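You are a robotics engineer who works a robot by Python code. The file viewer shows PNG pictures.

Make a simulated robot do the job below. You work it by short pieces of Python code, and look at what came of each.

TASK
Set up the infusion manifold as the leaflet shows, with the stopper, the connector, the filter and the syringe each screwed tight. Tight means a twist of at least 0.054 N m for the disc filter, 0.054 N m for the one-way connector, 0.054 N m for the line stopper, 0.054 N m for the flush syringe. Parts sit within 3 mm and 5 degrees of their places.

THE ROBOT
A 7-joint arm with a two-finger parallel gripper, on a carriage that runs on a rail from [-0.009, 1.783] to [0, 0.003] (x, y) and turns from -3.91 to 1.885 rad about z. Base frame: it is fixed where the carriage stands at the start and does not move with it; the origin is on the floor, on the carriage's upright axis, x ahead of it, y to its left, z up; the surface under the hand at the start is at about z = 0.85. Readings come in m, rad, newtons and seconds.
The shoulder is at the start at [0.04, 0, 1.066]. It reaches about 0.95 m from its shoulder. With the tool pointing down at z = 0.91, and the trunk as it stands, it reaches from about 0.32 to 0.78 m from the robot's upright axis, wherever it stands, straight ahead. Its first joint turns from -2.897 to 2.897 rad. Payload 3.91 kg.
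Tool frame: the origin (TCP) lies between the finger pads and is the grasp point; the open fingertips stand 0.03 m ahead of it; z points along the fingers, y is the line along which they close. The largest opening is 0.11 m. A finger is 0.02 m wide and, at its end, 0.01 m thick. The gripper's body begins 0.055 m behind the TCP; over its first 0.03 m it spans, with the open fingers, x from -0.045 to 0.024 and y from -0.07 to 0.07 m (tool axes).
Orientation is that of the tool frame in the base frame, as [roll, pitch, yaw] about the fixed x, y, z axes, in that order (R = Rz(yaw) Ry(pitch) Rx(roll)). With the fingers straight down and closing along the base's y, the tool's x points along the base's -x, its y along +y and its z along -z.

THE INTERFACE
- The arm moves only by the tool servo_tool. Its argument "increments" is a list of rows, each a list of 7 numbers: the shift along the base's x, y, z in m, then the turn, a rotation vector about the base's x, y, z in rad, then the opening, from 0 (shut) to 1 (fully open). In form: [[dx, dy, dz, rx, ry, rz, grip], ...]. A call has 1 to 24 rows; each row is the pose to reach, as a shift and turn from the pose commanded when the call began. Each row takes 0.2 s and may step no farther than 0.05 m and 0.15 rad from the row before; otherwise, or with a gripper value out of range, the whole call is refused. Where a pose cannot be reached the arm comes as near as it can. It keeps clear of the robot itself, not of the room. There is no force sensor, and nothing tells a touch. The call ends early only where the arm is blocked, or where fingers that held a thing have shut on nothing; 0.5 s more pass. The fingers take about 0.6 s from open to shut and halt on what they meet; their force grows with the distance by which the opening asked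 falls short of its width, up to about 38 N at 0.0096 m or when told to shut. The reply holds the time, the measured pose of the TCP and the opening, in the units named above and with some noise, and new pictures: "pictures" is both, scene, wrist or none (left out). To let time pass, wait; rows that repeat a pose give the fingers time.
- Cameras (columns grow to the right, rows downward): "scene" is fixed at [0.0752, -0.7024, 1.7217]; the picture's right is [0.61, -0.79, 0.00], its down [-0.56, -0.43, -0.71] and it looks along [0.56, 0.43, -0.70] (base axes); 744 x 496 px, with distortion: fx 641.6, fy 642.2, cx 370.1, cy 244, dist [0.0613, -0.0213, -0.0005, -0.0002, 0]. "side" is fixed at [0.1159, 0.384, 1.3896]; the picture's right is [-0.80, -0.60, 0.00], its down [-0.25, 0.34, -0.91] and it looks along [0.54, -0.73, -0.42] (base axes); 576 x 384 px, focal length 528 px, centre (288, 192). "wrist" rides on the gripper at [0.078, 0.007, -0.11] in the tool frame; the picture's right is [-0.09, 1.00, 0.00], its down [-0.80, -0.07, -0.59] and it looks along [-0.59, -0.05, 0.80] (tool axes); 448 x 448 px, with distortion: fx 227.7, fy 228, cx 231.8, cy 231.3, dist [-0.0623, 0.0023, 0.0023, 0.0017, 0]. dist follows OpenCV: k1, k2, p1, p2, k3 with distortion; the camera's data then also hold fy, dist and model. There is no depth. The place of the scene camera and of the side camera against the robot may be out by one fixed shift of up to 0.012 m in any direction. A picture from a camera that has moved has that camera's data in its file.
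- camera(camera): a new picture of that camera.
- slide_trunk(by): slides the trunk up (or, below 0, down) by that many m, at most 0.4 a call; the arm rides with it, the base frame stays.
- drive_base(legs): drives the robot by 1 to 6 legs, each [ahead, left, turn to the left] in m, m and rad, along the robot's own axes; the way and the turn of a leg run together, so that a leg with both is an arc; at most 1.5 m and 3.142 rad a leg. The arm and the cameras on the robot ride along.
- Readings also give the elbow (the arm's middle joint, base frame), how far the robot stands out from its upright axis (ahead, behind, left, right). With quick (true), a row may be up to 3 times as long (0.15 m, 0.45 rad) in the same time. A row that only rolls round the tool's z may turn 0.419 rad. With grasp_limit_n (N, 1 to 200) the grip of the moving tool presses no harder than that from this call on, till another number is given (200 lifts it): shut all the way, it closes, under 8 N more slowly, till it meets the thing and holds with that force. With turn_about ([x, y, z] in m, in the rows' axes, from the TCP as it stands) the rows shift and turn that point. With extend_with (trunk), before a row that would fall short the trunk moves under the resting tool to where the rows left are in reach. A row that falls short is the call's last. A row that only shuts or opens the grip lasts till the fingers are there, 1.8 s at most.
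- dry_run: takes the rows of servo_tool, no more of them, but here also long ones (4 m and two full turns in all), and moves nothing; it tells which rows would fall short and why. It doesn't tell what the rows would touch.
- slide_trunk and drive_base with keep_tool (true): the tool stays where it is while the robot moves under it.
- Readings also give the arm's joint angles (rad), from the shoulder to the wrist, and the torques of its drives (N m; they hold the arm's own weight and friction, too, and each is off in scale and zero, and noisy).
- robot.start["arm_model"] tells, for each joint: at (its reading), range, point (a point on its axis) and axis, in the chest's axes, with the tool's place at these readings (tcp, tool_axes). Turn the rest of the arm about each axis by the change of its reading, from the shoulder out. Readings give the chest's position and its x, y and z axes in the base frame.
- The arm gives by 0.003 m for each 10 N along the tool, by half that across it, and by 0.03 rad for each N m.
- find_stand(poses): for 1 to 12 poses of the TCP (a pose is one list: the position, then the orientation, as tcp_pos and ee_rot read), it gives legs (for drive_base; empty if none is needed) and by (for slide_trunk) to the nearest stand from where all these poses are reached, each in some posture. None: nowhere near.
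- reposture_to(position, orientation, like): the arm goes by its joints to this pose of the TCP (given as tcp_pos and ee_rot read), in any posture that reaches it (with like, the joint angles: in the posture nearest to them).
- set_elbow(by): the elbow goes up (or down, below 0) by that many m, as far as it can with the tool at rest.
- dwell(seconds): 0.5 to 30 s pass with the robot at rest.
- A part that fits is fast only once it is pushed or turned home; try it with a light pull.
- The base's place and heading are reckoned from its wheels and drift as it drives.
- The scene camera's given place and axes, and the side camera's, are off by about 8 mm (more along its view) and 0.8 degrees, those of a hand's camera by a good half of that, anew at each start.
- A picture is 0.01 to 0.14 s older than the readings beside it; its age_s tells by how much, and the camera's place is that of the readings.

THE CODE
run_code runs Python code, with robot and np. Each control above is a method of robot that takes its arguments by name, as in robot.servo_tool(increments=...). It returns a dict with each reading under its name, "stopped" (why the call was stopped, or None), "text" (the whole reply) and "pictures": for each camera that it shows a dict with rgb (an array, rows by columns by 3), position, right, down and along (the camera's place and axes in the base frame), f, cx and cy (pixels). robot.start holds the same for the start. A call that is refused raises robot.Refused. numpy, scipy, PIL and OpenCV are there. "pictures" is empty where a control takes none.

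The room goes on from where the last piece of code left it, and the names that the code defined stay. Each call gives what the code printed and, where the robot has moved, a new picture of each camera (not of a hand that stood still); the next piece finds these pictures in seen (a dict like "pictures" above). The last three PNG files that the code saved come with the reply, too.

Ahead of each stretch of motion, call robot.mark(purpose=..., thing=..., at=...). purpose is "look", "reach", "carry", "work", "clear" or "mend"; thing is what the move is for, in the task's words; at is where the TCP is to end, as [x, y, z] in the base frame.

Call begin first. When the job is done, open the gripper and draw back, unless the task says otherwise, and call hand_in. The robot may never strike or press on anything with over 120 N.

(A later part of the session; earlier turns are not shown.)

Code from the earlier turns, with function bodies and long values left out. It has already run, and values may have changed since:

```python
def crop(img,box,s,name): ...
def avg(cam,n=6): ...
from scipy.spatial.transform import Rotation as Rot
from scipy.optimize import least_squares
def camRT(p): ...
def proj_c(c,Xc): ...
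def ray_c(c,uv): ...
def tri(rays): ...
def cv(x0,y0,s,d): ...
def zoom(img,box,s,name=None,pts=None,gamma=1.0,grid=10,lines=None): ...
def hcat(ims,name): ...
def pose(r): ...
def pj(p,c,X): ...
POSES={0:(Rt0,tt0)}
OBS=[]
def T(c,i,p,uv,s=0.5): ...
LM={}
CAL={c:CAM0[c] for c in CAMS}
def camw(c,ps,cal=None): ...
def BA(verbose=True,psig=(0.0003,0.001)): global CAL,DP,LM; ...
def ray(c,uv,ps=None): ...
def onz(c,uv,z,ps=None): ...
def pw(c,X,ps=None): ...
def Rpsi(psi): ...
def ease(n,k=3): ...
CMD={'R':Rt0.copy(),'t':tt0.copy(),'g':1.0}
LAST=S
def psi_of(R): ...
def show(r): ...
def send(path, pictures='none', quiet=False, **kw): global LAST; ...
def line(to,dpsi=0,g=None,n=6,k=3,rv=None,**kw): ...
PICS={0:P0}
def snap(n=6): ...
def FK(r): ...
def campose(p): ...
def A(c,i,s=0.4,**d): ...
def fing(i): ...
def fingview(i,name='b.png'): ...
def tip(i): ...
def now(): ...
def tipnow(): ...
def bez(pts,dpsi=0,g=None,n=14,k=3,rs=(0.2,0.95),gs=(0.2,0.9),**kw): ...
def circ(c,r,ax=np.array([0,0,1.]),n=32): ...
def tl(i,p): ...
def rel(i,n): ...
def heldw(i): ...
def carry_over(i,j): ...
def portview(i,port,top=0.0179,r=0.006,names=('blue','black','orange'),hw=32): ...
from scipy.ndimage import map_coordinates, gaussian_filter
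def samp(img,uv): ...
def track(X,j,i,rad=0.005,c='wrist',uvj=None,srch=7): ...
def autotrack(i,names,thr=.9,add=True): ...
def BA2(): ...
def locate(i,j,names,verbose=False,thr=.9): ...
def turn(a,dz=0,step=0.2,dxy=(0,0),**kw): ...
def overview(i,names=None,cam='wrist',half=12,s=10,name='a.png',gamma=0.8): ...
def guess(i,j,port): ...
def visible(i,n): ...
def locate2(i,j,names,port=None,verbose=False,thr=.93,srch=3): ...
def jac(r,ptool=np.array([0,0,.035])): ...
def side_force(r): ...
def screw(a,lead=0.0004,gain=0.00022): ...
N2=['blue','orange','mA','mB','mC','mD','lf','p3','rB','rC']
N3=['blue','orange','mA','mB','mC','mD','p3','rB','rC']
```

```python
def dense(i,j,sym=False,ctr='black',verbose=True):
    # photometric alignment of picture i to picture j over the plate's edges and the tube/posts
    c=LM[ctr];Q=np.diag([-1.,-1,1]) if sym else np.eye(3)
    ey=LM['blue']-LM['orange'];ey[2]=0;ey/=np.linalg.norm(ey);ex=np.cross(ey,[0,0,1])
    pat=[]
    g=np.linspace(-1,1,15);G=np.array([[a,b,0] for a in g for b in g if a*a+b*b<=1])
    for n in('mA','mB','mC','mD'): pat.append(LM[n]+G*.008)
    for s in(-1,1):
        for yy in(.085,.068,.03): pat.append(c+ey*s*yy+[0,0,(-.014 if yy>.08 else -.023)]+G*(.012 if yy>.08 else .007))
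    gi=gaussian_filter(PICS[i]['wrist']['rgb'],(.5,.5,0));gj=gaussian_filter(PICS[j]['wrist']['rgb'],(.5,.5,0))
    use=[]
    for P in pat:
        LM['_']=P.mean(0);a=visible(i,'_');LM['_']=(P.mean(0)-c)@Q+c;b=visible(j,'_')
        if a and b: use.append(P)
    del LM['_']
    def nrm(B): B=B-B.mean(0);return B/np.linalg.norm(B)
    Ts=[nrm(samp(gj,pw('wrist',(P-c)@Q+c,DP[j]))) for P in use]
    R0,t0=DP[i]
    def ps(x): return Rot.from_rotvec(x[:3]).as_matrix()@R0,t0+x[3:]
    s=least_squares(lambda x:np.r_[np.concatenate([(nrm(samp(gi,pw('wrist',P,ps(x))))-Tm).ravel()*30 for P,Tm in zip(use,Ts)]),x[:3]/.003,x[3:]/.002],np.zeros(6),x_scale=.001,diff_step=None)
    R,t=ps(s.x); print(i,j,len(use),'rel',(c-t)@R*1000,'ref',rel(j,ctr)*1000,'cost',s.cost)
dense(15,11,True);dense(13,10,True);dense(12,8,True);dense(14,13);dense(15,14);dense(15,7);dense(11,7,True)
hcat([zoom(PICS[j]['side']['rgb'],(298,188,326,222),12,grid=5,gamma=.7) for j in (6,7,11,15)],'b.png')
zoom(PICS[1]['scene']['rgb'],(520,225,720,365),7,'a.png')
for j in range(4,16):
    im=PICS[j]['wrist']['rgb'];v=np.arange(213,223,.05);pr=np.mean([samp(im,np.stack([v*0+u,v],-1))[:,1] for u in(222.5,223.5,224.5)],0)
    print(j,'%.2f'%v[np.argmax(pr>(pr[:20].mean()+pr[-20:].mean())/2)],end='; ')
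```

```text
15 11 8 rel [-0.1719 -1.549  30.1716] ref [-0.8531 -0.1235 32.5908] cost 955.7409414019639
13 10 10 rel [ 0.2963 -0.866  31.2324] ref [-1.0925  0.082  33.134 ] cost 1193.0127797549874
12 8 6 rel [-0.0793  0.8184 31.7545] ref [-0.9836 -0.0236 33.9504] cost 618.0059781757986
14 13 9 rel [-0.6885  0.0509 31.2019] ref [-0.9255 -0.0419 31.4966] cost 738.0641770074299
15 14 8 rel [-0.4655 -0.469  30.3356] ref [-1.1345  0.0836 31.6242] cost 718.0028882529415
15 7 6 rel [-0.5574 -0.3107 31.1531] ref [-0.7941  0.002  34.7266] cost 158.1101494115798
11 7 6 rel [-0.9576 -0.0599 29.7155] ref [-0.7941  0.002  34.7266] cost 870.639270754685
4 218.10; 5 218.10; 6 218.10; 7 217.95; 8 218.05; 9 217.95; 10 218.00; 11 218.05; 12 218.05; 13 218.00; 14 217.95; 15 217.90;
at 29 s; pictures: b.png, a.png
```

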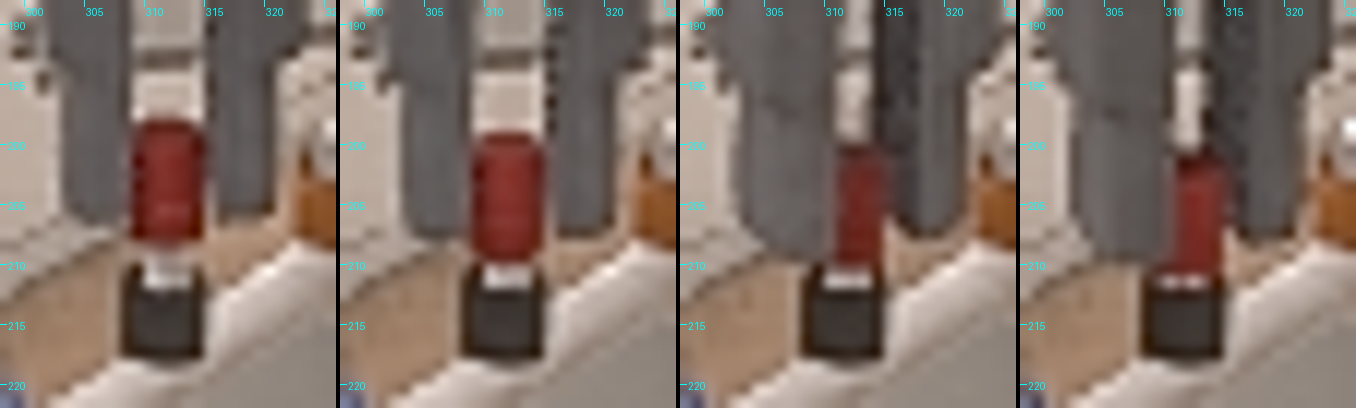

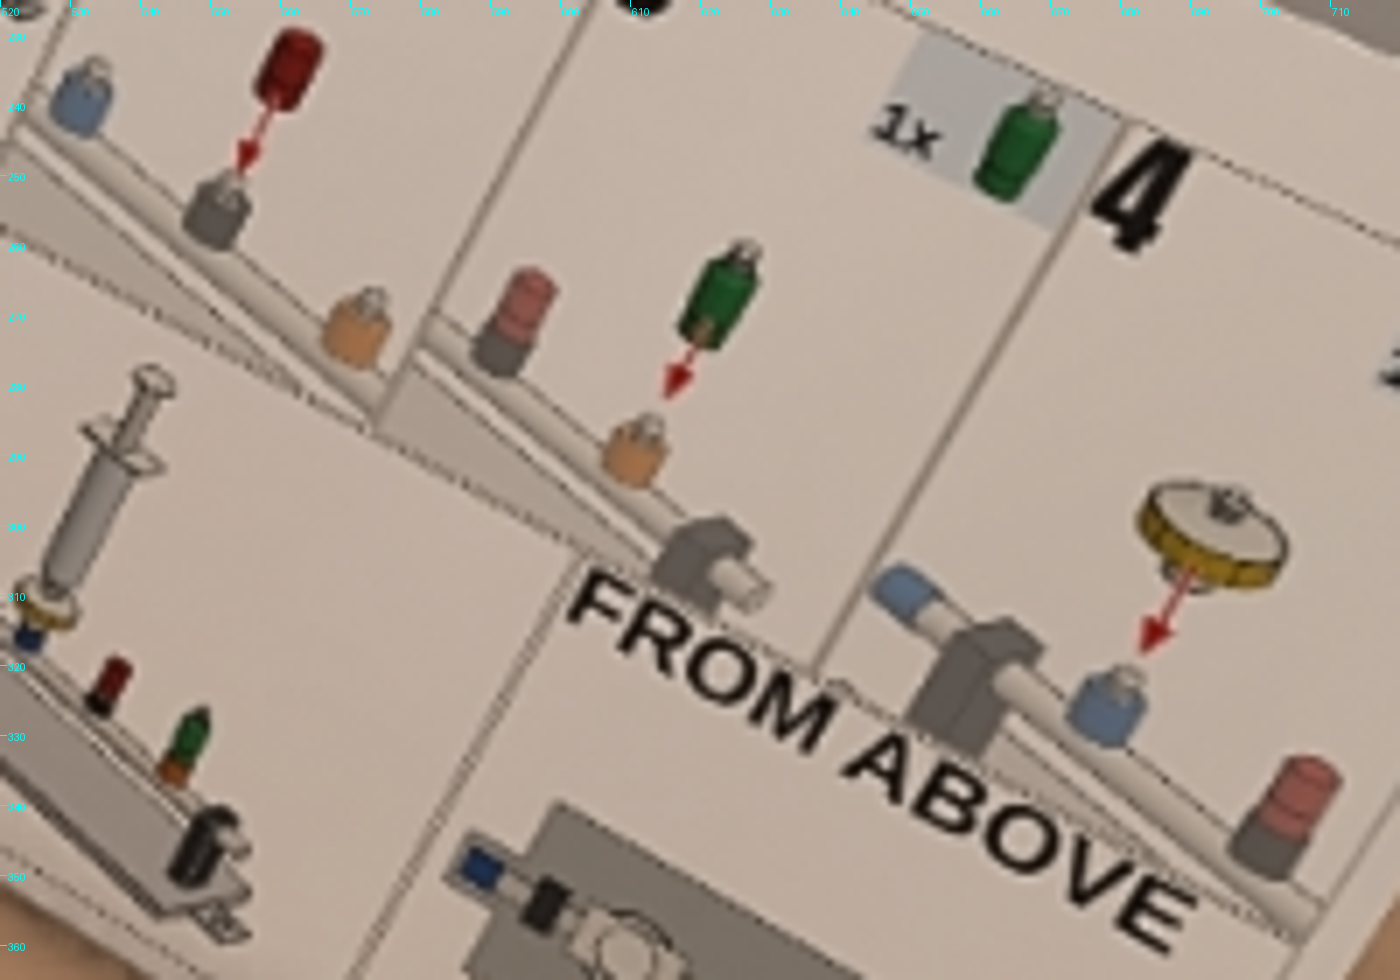

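```python
print(CMD['t'])
def rewind(to,a,g,n=None):
    n=n or int(np.ceil(a/0.40))+1
    p0=CMD['t'].copy();to=np.array(to)
    path=[(to,[0,0,0],g),(to,[0,0,0],g)]+[(to,[0,0,a*u],g) for u in ease(n,2)]
    return send(path)
try:
    r=rewind([0.6300,-0.3738,0.9505],5.94,0.23)
except robot.Refused as e: print(e)
i=snap(6);carry_over(i,6);dense(i,7);dense(i,6)
hcat([zoom(PICS[j]['wrist']['rgb'],(198,170,252,225),10,grid=5,gamma=.7) for j in (15,i)],'a.png')
hcat([zoom(PICS[j]['side']['rgb'],(298,188,326,222),14,grid=5,gamma=.7) for j in (4,7,i)],'b.png')
```

```text
[ 0.6307 -0.3729  0.9489]
t 33.3 tcp [ 0.6323 -0.374   0.951 ] psi 2.253 tilt [0.0033 0.0001] open 0.0253 j [0.641, 1.038, 0.188, 0.84, -0.169, 1.274, -2.744] tq [-0.01, -28.95, 0.52, -8.07, 0.08, -0.12, -0.06] stop None
snap 16 [ 0.6328 -0.3714  0.9519] psi 2.2512 tilt [-0.0001  0.0025] vs reading [0.0005 0.0026 0.0009]
16 7 6 rel [-0.406  -0.4045 32.6568] ref [-0.7941  0.002  34.7266] cost 64.47100996470186
16 6 6 rel [-0.3191 -0.6461 32.4107] ref [-0.7727 -0.2684 37.0974] cost 60.534619304738385
at 33 s; pictures: scene, wrist, side, a.png, b.png
```

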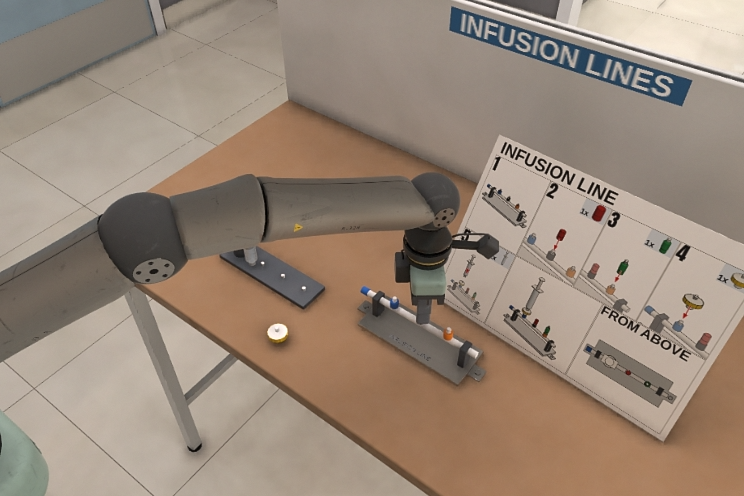

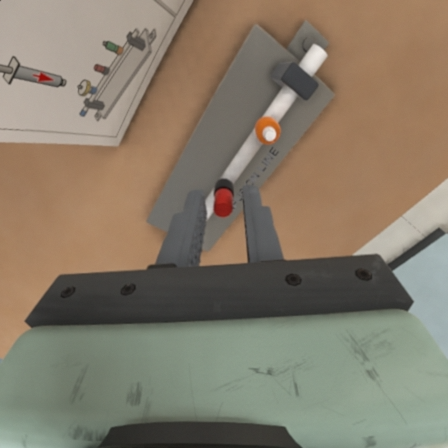

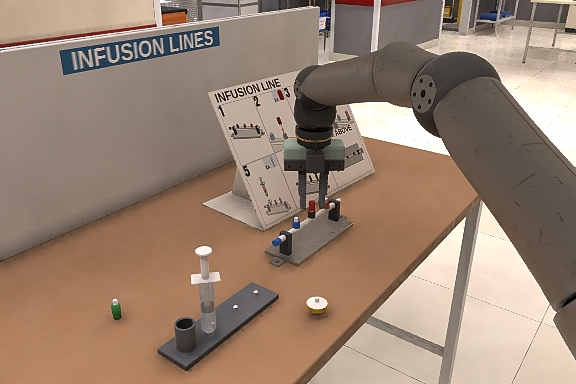

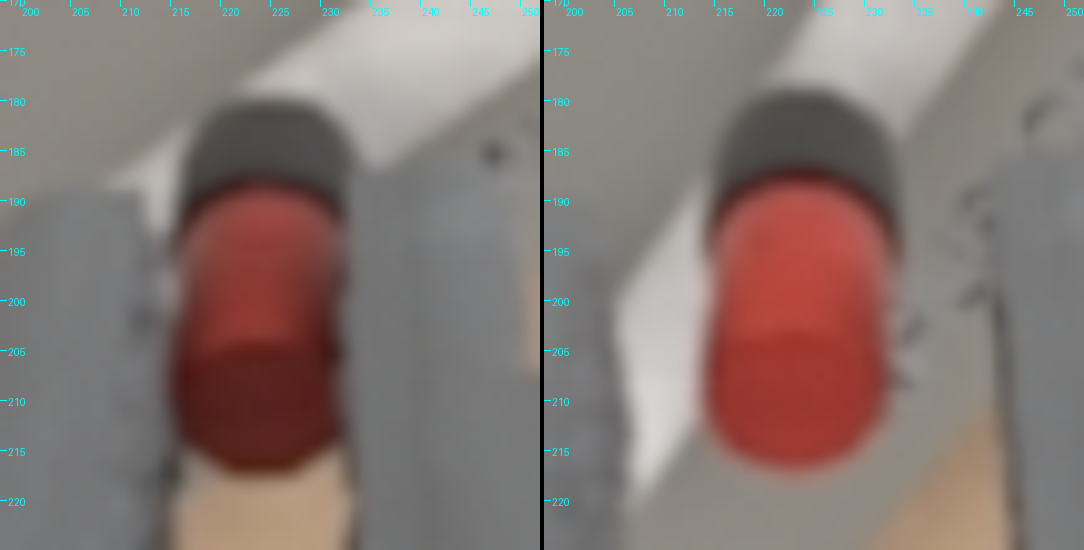

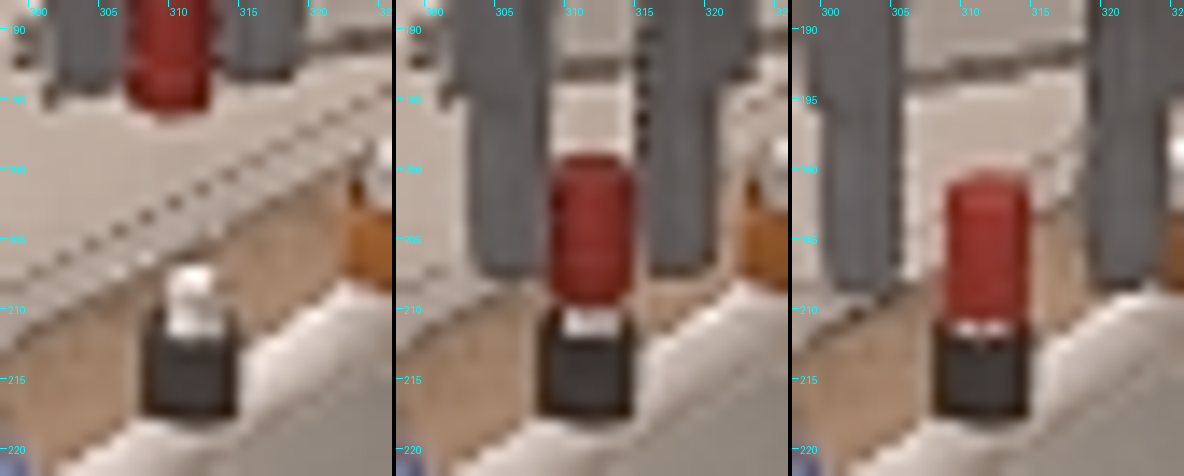

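```python
def edge(v0=213,v1=223,us=(222.5,223.5,224.5),ch=1,im=None):
    if im is None: im=avg('wrist',2)['rgb']
    v=np.arange(v0,v1,.05);pr=np.mean([samp(im,np.stack([v*0+u,v],-1))[:,ch] for u in us],0)
    m=(pr[:20].mean()+pr[-20:].mean())/2
    return v[np.argmax((pr>m) if pr[0]<m else (pr<m))]
send([(CMD['t']+[.0003,.0003,-.0005],[0,0,0],0)],grasp_limit_n=12)
print(edge())
for k in range(3):
    r=screw(0.87,lead=0.0005+(0.0018 if k==0 else 0),gain=0.00012); print('   edge',edge(213,226))
    if r['joint torques'][6]>-0.04: break
i=snap(4)
hcat([zoom(PICS[j]['wrist']['rgb'],(208,170,242,225),10,grid=5,gamma=.7) for j in (16,i)],'a.png')
hcat([zoom(PICS[j]['side']['rgb'],(298,188,326,222),14,grid=5,gamma=.7) for j in (16,i)],'b.png')
```

```text
t 34.5 tcp [ 0.6328 -0.3735  0.9511] psi 2.248 tilt [0.0006 0.0018] open 0.0122 j [0.639, 1.038, 0.188, 0.84, -0.168, 1.276, -2.738] tq [0.82, -28.93, 0.84, -8.04, 0.22, -0.1, -0.16] stop None
217.0000000000009
psi 1.37 z 0.9506 cmdz 0.9480 j7 -1.922 tq [-0.5, -25.24, -0.14, -7.12, 0.48, -0.09, -0.14] F [1.1 1.3] open 0.0121
   edge 217.0000000000009
psi 0.50 z 0.9505 cmdz 0.9476 j7 -1.108 tq [-0.75, -23.84, -0.55, -7.0, 0.64, -0.25, -0.12] F [2.1 1.4] open 0.0121
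   edge 216.9500000000009
psi -0.37 z 0.9512 cmdz 0.9471 j7 -0.293 tq [0.19, -24.55, -1.77, -6.64, 0.38, -0.3, -0.13] F [1.6 0.2] open 0.0121
   edge 217.05000000000092
snap 17 [ 0.6322 -0.3715  0.9496] psi -0.3678 tilt [-0.0014 -0.0004] vs reading [ 0.0008  0.0029 -0.0016]
at 39 s; pictures: scene, wrist, side, a.png, b.png
```

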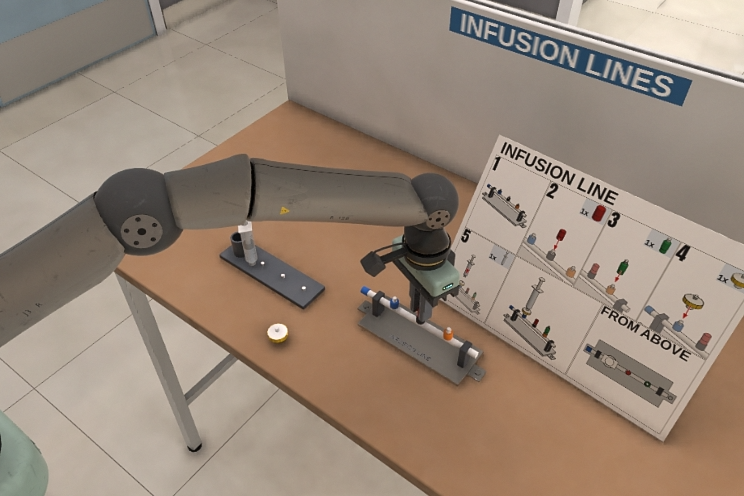

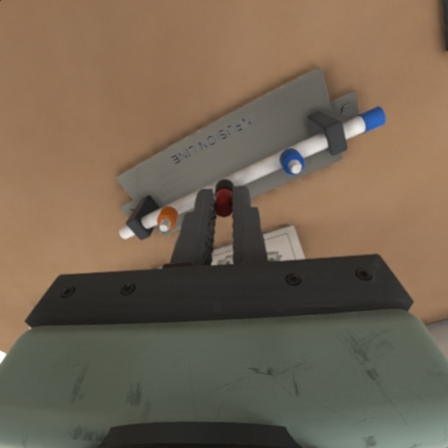

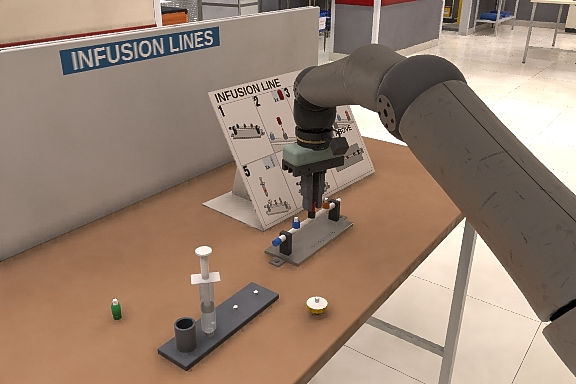

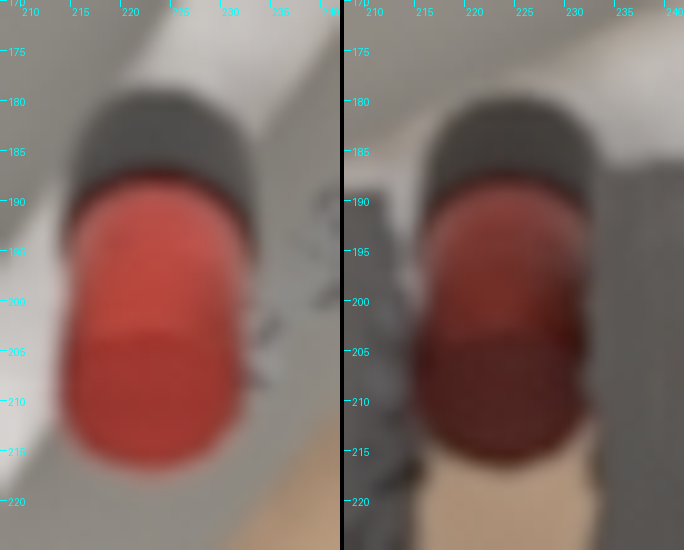

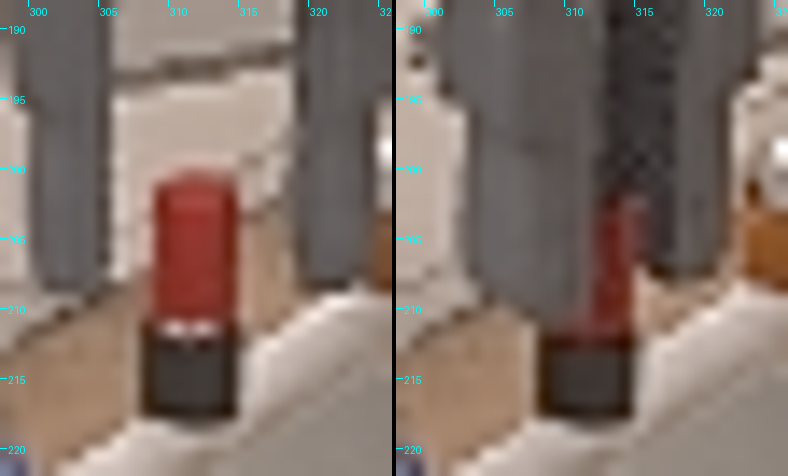

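```python
for k in range(5):
    r=screw(0.58,lead=0.0001,gain=0.00012); e=edge(213,226); print('   edge',e)
    if r['joint torques'][6]>-0.05 or abs(e-217)>.5: break
i=snap(4)
hcat([zoom(PICS[j]['wrist']['rgb'],(208,170,242,225),10,grid=5,gamma=.7) for j in (16,17,i)],'a.png')
hcat([zoom(PICS[j]['side']['rgb'],(298,188,326,222),14,grid=5,gamma=.7) for j in (16,17,i)],'b.png')
```

```text
psi -0.95 z 0.9509 cmdz 0.9471 j7 0.248 tq [0.61, -25.65, -2.97, -7.59, 0.21, -0.52, -0.09] F [ 1.9 -0.9] open 0.0121
   edge 217.05000000000092
psi -1.53 z 0.9484 cmdz 0.9470 j7 0.782 tq [1.82, -25.73, -3.62, -5.87, -0.16, 0.0, -0.02] F [-0.9 -0.9] open 0.012
   edge 215.85000000000065
snap 18 [ 0.6327 -0.3738  0.9489] psi -1.5258 tilt [ 0.0025 -0.0041] vs reading [0.0014 0.0006 0.0005]
at 41 s; pictures: scene, wrist, side, a.png, b.png
```

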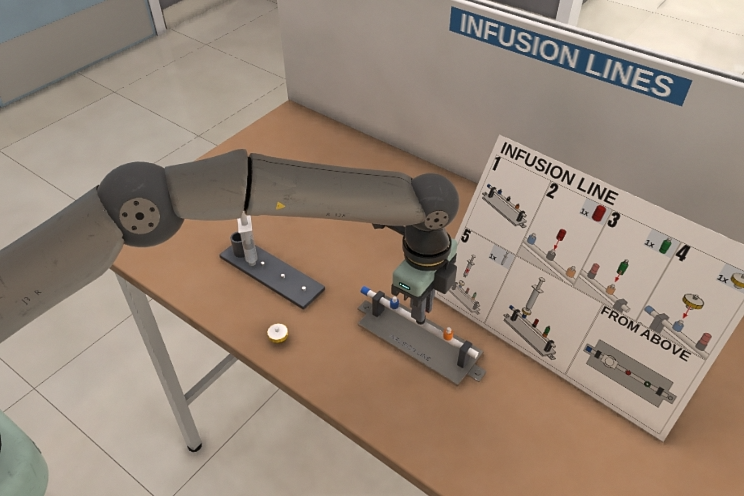

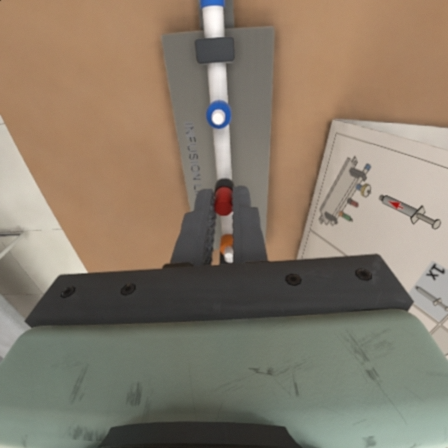

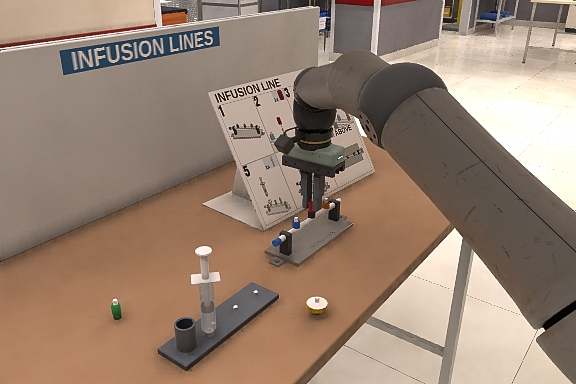

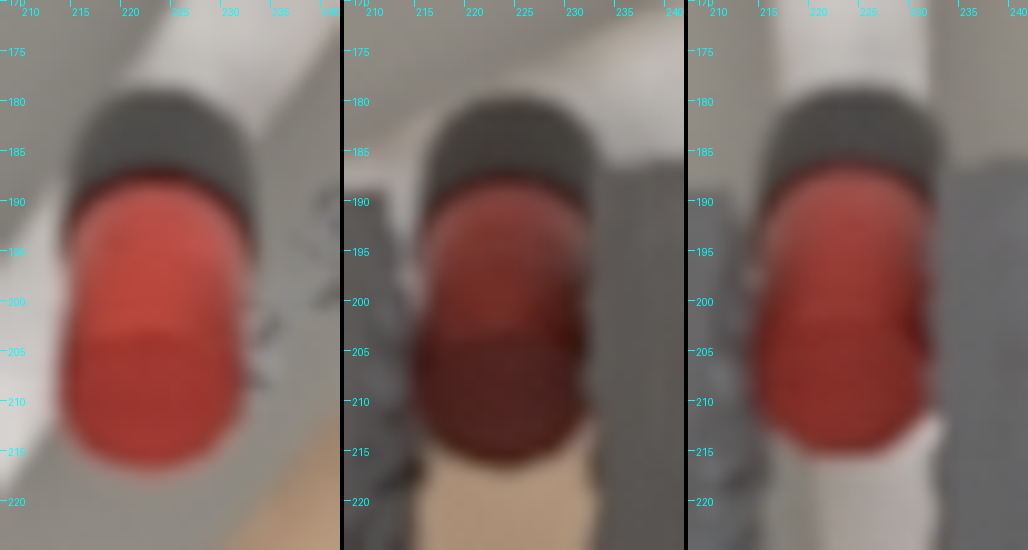

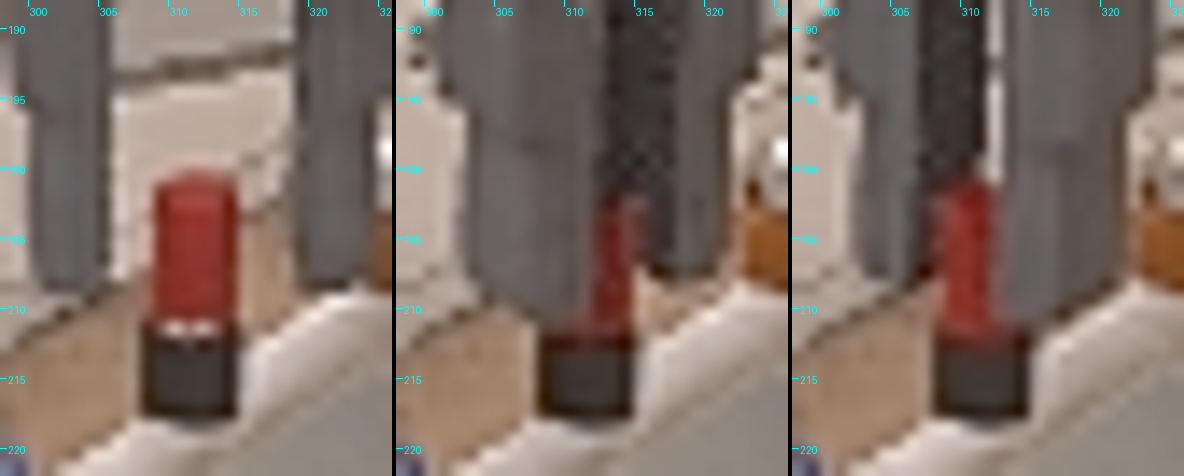

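```python
for k in range(2):
    r=turn(0.14,step=.07); print('   edge',edge(210,226))
r=robot.dwell(seconds=0.5); show(r)
```

```text
t 42.2 tcp [ 0.6313 -0.3741  0.9483] psi -1.666 tilt [ 0.0033 -0.0033] open 0.012 j [0.367, 1.077, -0.504, 0.85, 0.456, 1.299, 0.915] tq [1.0, -25.81, -3.77, -6.43, -0.03, 0.0, -0.06] stop None
   edge 216.1000000000014
t 42.9 tcp [ 0.6312 -0.3743  0.9481] psi -1.806 tilt [-0.0008 -0.0008] open 0.0121 j [0.361, 1.082, -0.524, 0.845, 0.475, 1.309, 1.047] tq [0.58, -27.08, -3.74, -7.01, 0.08, 0.08, -0.05] stop None
   edge 216.1500000000014
t 43.4 tcp [ 0.6312 -0.3743  0.9481] psi -1.806 tilt [-0.0008 -0.0008] open 0.0121 j [0.361, 1.082, -0.524, 0.845, 0.475, 1.307, 1.047] tq [0.63, -26.26, -3.41, -6.75, 0.16, 0.06, -0.13] stop None
at 43 s; pictures: scene, wrist, side
```

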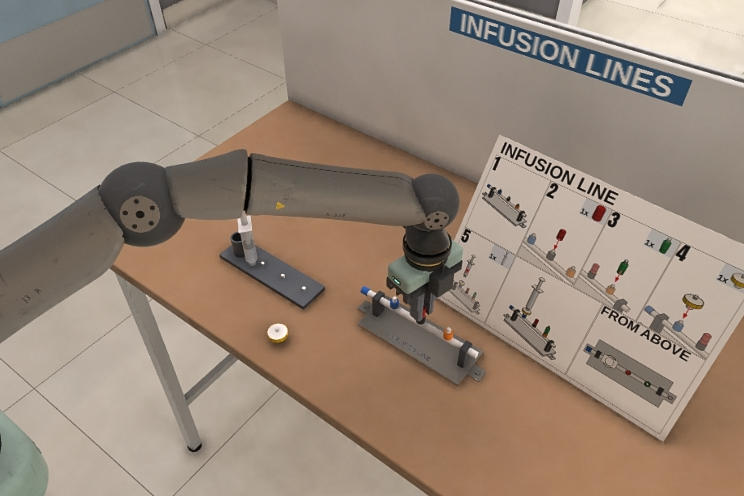

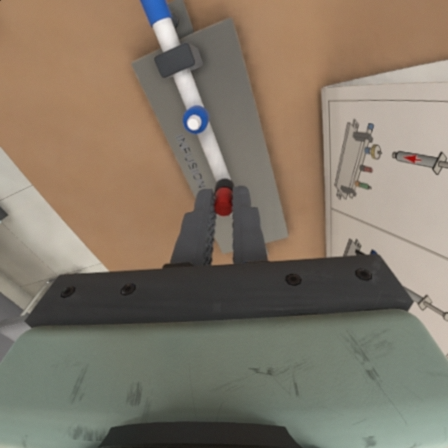

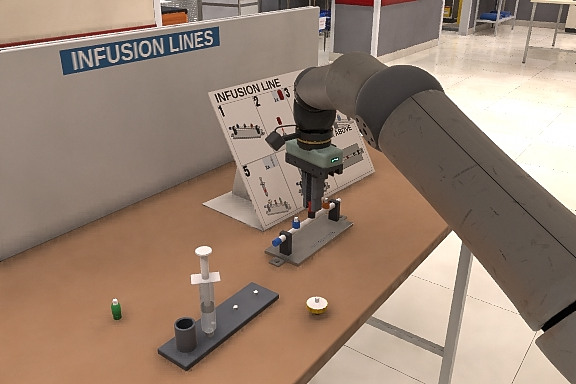

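```python
r=turn(0.21,step=.07,grasp_limit_n=18); print('   edge',edge(210,226))
r=turn(0.14,step=.07); print('   edge',edge(210,226))
r=turn(0.07,step=.07); print('   edge',edge(210,226))
```

```text
t 44.3 tcp [ 0.6315 -0.374   0.9489] psi -2.008 tilt [ 0.0001 -0.0012] open 0.0123 j [0.351, 1.087, -0.553, 0.848, 0.503, 1.311, 1.239] tq [0.58, -26.28, -3.91, -6.14, 0.19, 0.1, -0.09] stop None
   edge 216.25000000000142
t 44.9 tcp [ 0.6314 -0.3741  0.9488] psi -2.152 tilt [-0.0008  0.0017] open 0.0121 j [0.346, 1.094, -0.572, 0.841, 0.524, 1.319, 1.375] tq [0.76, -26.3, -3.93, -6.59, 0.3, -0.43, -0.13] stop None
   edge 216.05000000000138
t 45.5 tcp [ 0.6314 -0.374   0.9487] psi -2.220 tilt [0.0017 0.0012] open 0.0121 j [0.34, 1.094, -0.583, 0.846, 0.532, 1.319, 1.44] tq [0.6, -25.79, -4.0, -6.0, 0.19, 0.18, -0.02] stop None
   edge 216.40000000000146
at 45 s; pictures: scene, wrist, side
```

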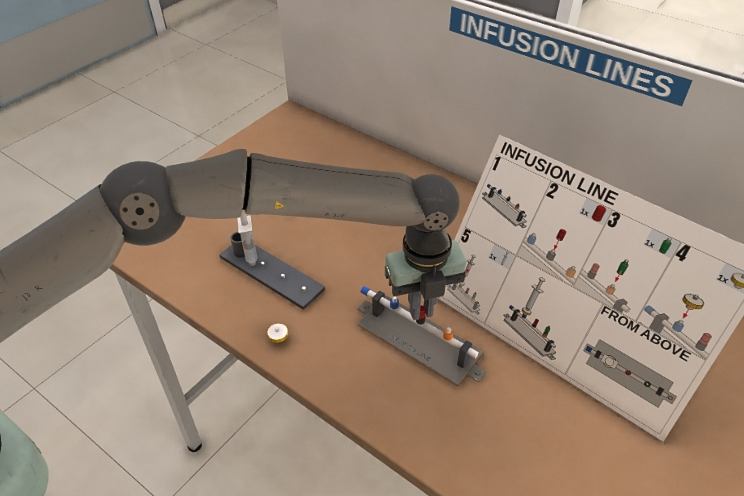

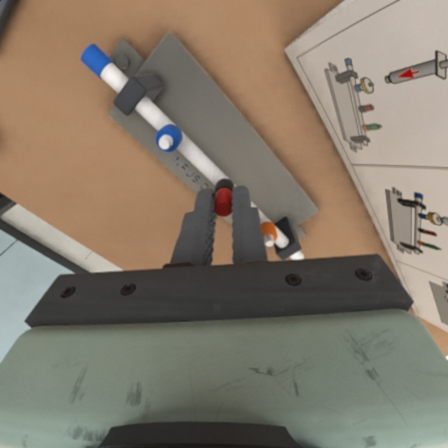

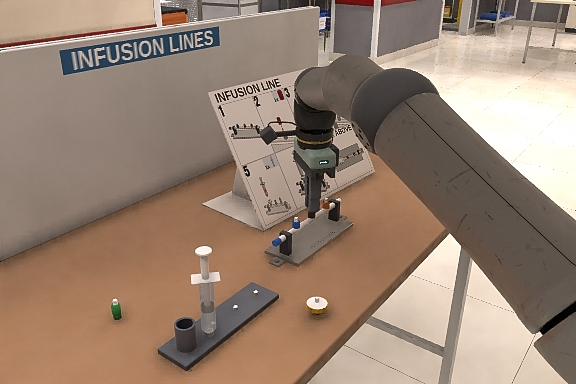

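```python
e0=edge(210,226)
r=line(CMD['t']+[0,0,.006],n=3,k=1); print(e0,edge(208,226),CMD['t'])
```

```text
t 46.2 tcp [ 0.6314 -0.3741  0.9488] psi -2.223 tilt [0.0008 0.0069] open 0.012 j [0.342, 1.091, -0.581, 0.848, 0.532, 1.319, 1.438] tq [2.35, -34.24, -5.95, -9.43, -0.46, 0.37, -0.08] stop None
216.40000000000146 216.25000000000188 [ 0.6295 -0.3737  0.953 ]
at 46 s; pictures: scene, wrist, side
```

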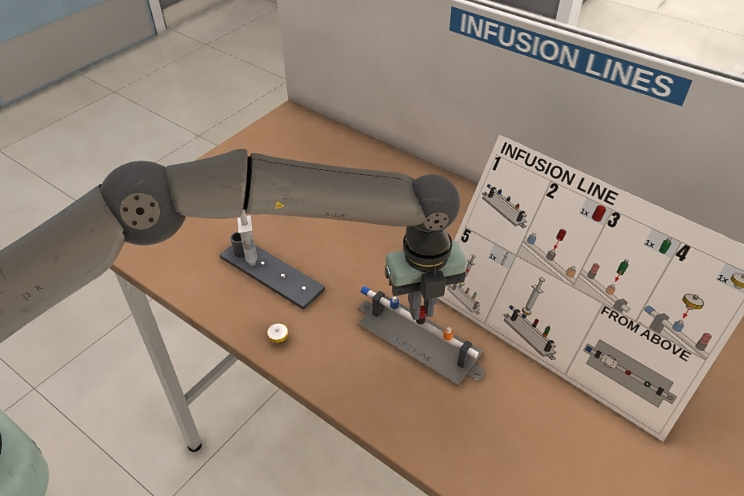

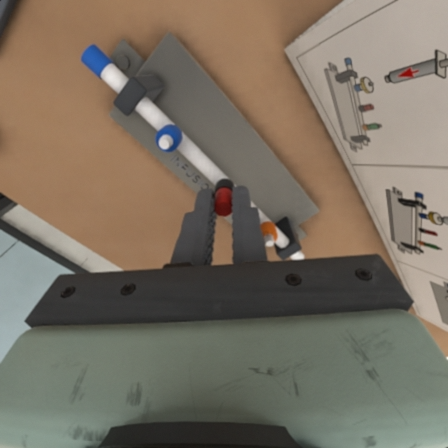

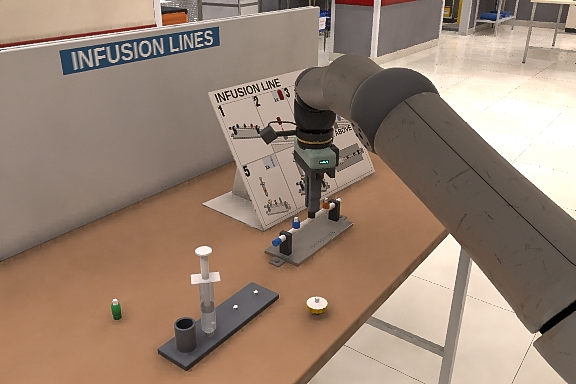

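```python
robot.mark(purpose='clear',thing='line stopper',at=[0.632,-0.374,0.975])
c=CMD['t'].copy();c[2]=0.9485
send([(c,[0,0,0],.27),(c,[0,0,0],.27),(c+[0,0,.004],[0,0,0],.27),(c+[0,0,.014],[0,0,0],.27),(c+[0,0,.027],[0,0,0],.27)])
OFFP=np.array([.0022,-.0012,.001])
tgt=LM['green']+[0,0,.038]-OFFP;c=CMD['t']
robot.mark(purpose='reach',thing='one-way connector',at=[0.733,0.015,0.887])
dpsi=2.8-(-2.225)
path=bez([c+[0,0,.06],c+[.03,.1,.08],tgt+[0,-.02,.16],tgt+[0,0,.07],tgt],dpsi,n=24,k=4,rs=(0.0,0.85))
try: send(path)
except robot.Refused as e:
    print(e); send(path,quick=True)
i=snap(); DP[i]=POSES[i]
overview(i,['green','p1','p2','p3','rC','rD','syr'],half=16);fingview(i)
```

```text
t 47.7 tcp [ 0.6312 -0.3749  0.9744] psi -2.224 tilt [ 0.0058 -0.0032] open 0.0299 j [0.344, 1.063, -0.588, 0.831, 0.522, 1.356, 1.445] tq [0.82, -27.91, -3.91, -7.71, 0.16, 0.03, -0.13] stop None
row 1 steps farther than a row can; nothing moved
t 52.8 tcp [0.7338 0.0127 0.9202] psi 2.799 tilt [ 0.003  -0.0005] open 0.0299 j [0.101, 1.047, 0.278, 0.929, -0.257, 1.192, -2.663] tq [0.81, -29.04, 1.36, -7.85, 0.11, 0.03, -0.11] stop None
snap 19 [0.7347 0.0142 0.9216] psi 2.8018 tilt [0.0021 0.0008] vs reading [0.0009 0.0015 0.0014]
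at 53 s; pictures: scene, wrist, side, a.png, b.png
```

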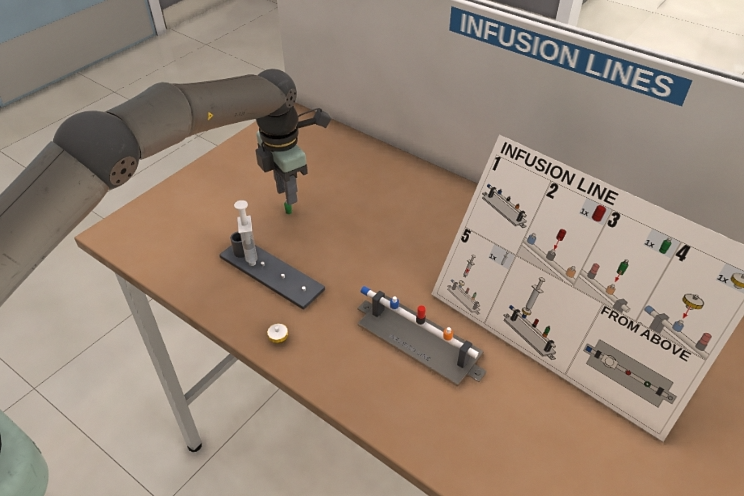

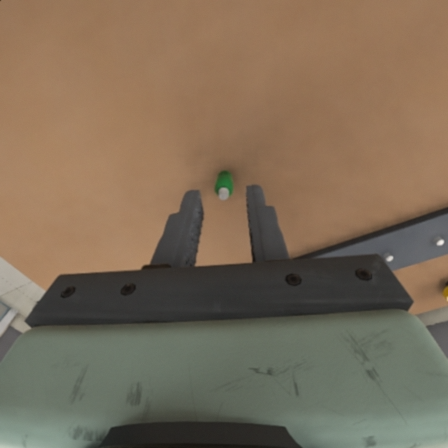

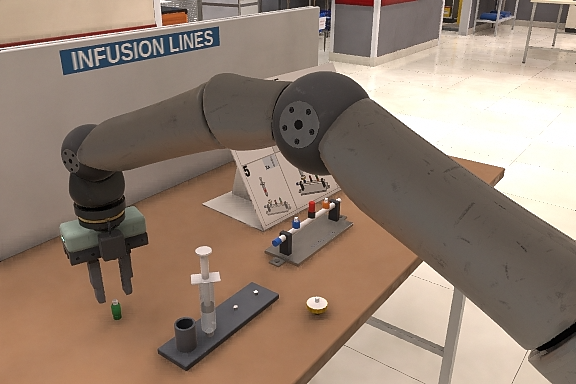

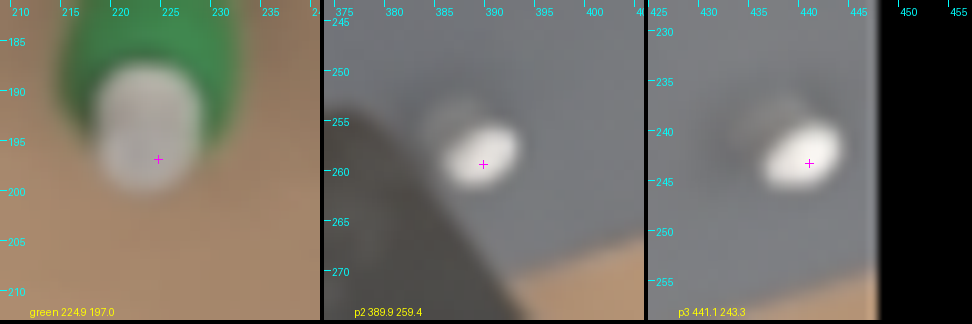

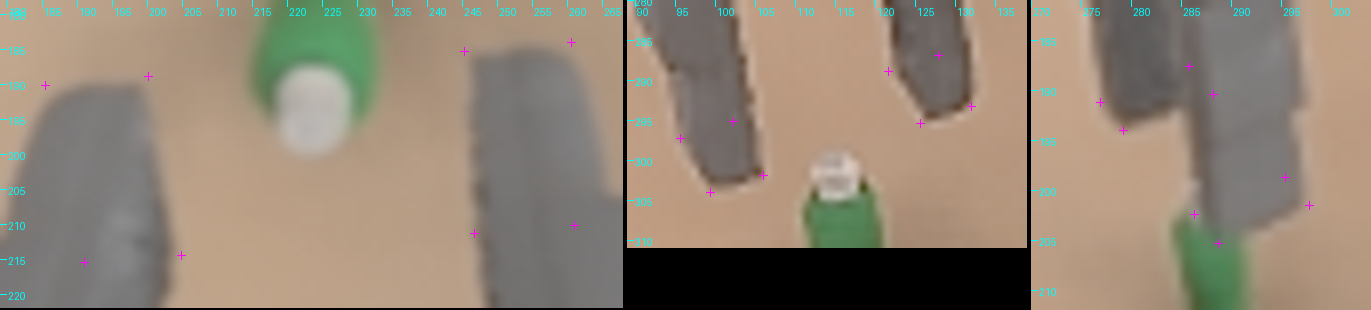

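```python
A('wrist',19,.3,green=(223.6,196.1),p2=(389.9,258.6),p3=(440.5,242.8))
T('side',19,[-.01,-.015,.03],(106.2,302.0));T('side',19,[-.01,.015,.03],(126.1,295.2),.6);T('scene',19,[0,.025,.03],(292.8,203.4),.5)
BA2(); print(rel(19,'green')*1000,LM['green'],DP[19][1]-CMD['t'])
g=LM['green']
L=[circ([g[0],g[1],z],r) for z,r in((g[2],.0032),(g[2]-.007,.007),(.858,.007),(.8505,.006))]
hcat([zoom(PICS[3]['wrist']['rgb'],(105,108,160,158),10,grid=5,gamma=.7,lines=[pw('wrist',l,DP[3]) for l in L]),zoom(PICS[19]['wrist']['rgb'],(205,160,245,210),10,grid=5,gamma=.7,lines=[pw('wrist',l,DP[19]) for l in L]),zoom(PICS[1]['side']['rgb'],(105,295,128,325),16,grid=5,gamma=.7,lines=[pw('side',l) for l in L])],'a.png')
```

```text
[-0.8867 -0.6527 38.2078] [0.7335 0.0149 0.8836] [ 0.0029 -0.0019  0.001 ]
at 53 s; pictures: a.png
```

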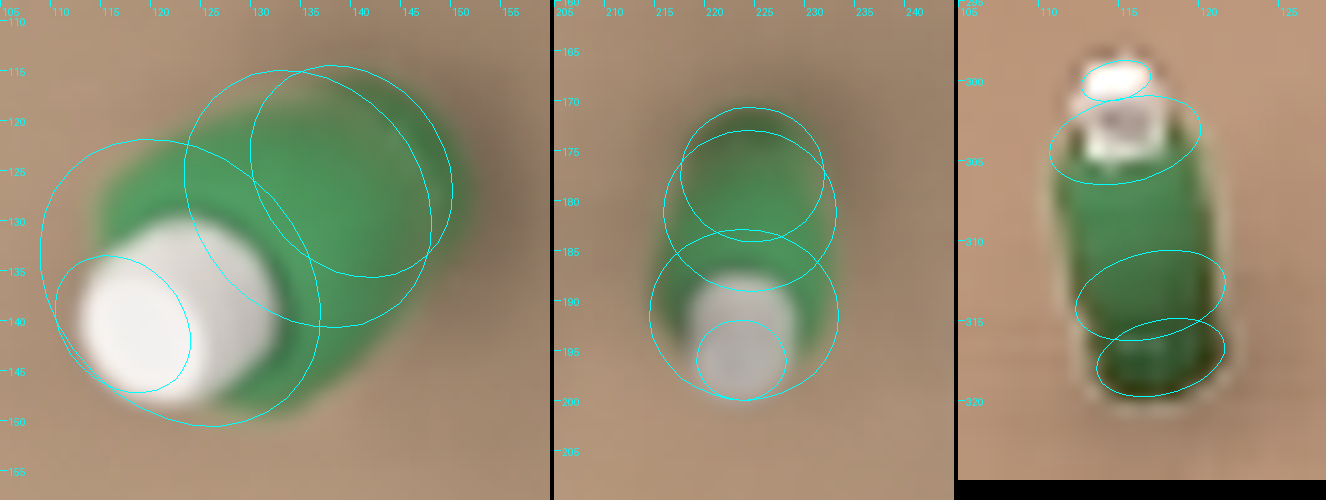

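```python
A('wrist',3,.4,green=(119.5,141.0));BA2()
def tipd(i): return DP[i][1]+0.03*DP[i][0][:,2]
goal=np.array([*LM['green'][:2],0.8565]);print(goal-tipd(19))
line(CMD['t']+goal-tipd(19),0,0.22,5,2)
i=snap();carry_over(i,19)
g=LM['green']
L=[circ([g[0],g[1],z],r) for z,r in((g[2],.0032),(.8505,.006))]
print(rel(i,'green'),pw('wrist',g,DP[i]))
zoom(PICS[i]['wrist']['rgb'],(200,180,250,240),12,'a.png',grid=5,gamma=.7,lines=[pw('wrist',l,DP[i]) for l in L],pts=pw('wrist',[DP[i][1]+DP[i][0][:,2]*rel(i,'green')[2]],DP[i]))
fingview(i)
```

```text
[-0.0007  0.0009 -0.0352]
t 54.3 tcp [0.7315 0.0156 0.8857] psi 2.799 tilt [ 0.003  -0.0005] open 0.0237 j [0.099, 1.084, 0.272, 0.956, -0.265, 1.127, -2.655] tq [0.69, -29.04, 1.32, -7.72, 0.09, -0.01, -0.1] stop None
snap 20 [0.7336 0.0169 0.8844] psi 2.8012 tilt [0.002  0.0019] vs reading [ 0.0021  0.0013 -0.0013]
[0.001  0.0014 0.0012] [225.3267 222.8979]
at 54 s; pictures: scene, wrist, side, a.png, b.png
```

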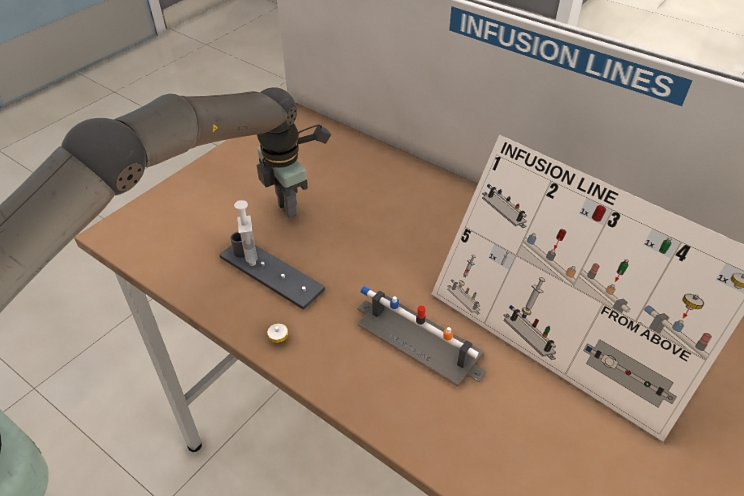

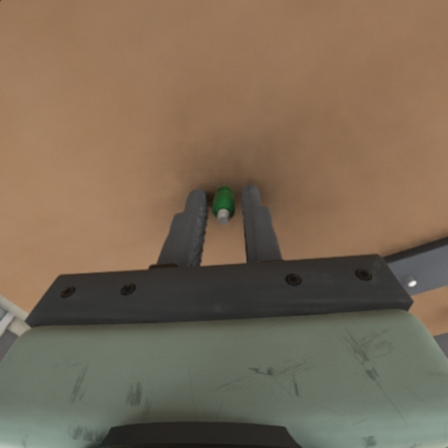

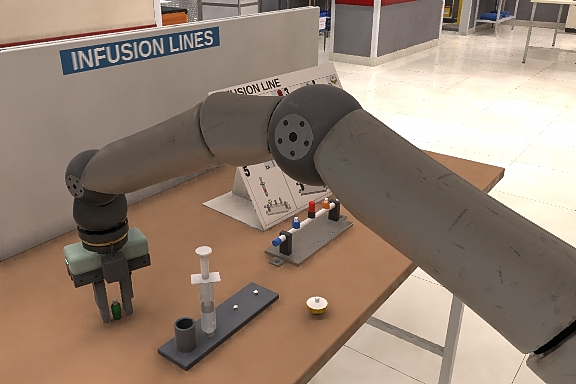

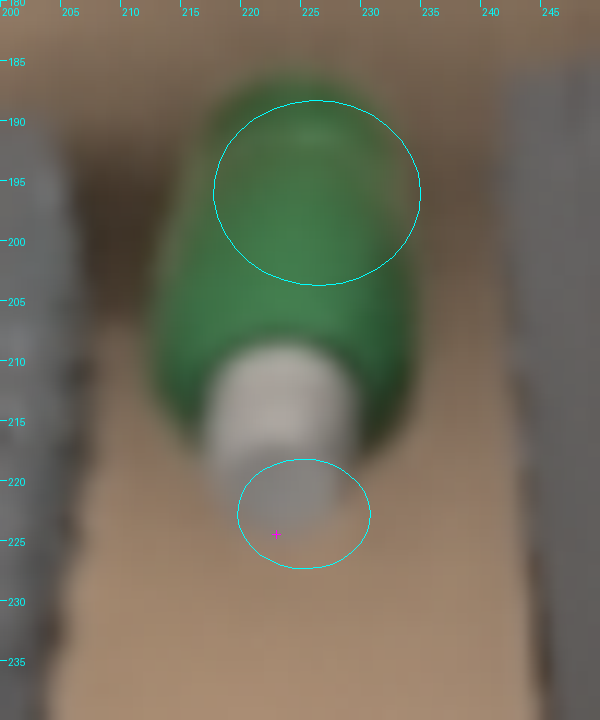

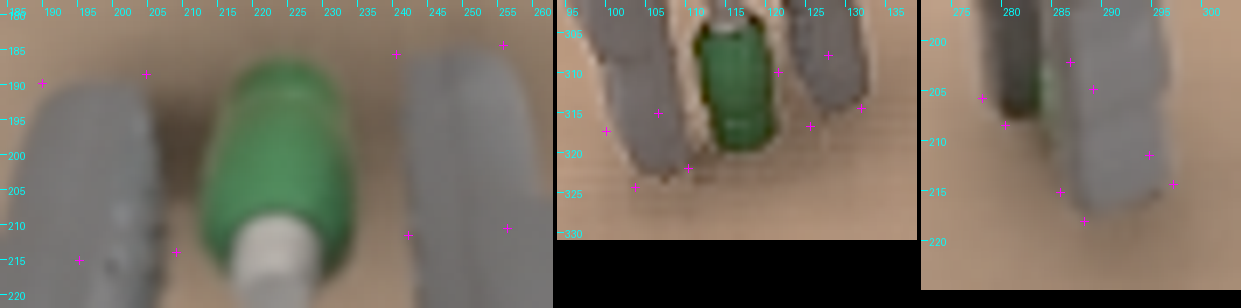

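```python
def intool(uv,z):
    R,t=CAL['wrist'];v=R@ray_c('wrist',uv);return t+v*(z-t[2])/v[2]
def ptool(p):
    R,t=CAL['wrist'];return proj_c('wrist',(np.array(p)-t)@R)
print(intool((223.1,221.0),.0029),intool((224.5,186.2),.036)-[.006,0,0])
c=CMD['t']+CMD['R']@[.0014,0.0001,0]
send([(c,[0,0,0],.18),(c,[0,0,0],0)],grasp_limit_n=14)
i=snap()
L=[circ([0,0,z],r) for z,r in((.0029,.0032),(.036,.006))]
zoom(PICS[i]['wrist']['rgb'],(200,180,250,240),12,'a.png',grid=5,gamma=.6,lines=[ptool(l) for l in L])
fingview(i)
```

```text
[0.0013 0.0001 0.0029] [0.0018 0.0008 0.036 ]
t 55.8 tcp [0.7327 0.0134 0.8865] psi 2.799 tilt [0.0034 0.0005] open 0.0133 j [0.099, 1.087, 0.272, 0.949, -0.265, 1.133, -2.656] tq [0.73, -28.52, 1.5, -7.93, 0.11, -0.02, -0.09] stop None
snap 21 [0.7344 0.0156 0.8852] psi 2.7995 tilt [0.0017 0.0052] vs reading [ 0.0017  0.0022 -0.0013]
at 56 s; pictures: scene, wrist, side, a.png, b.png
```

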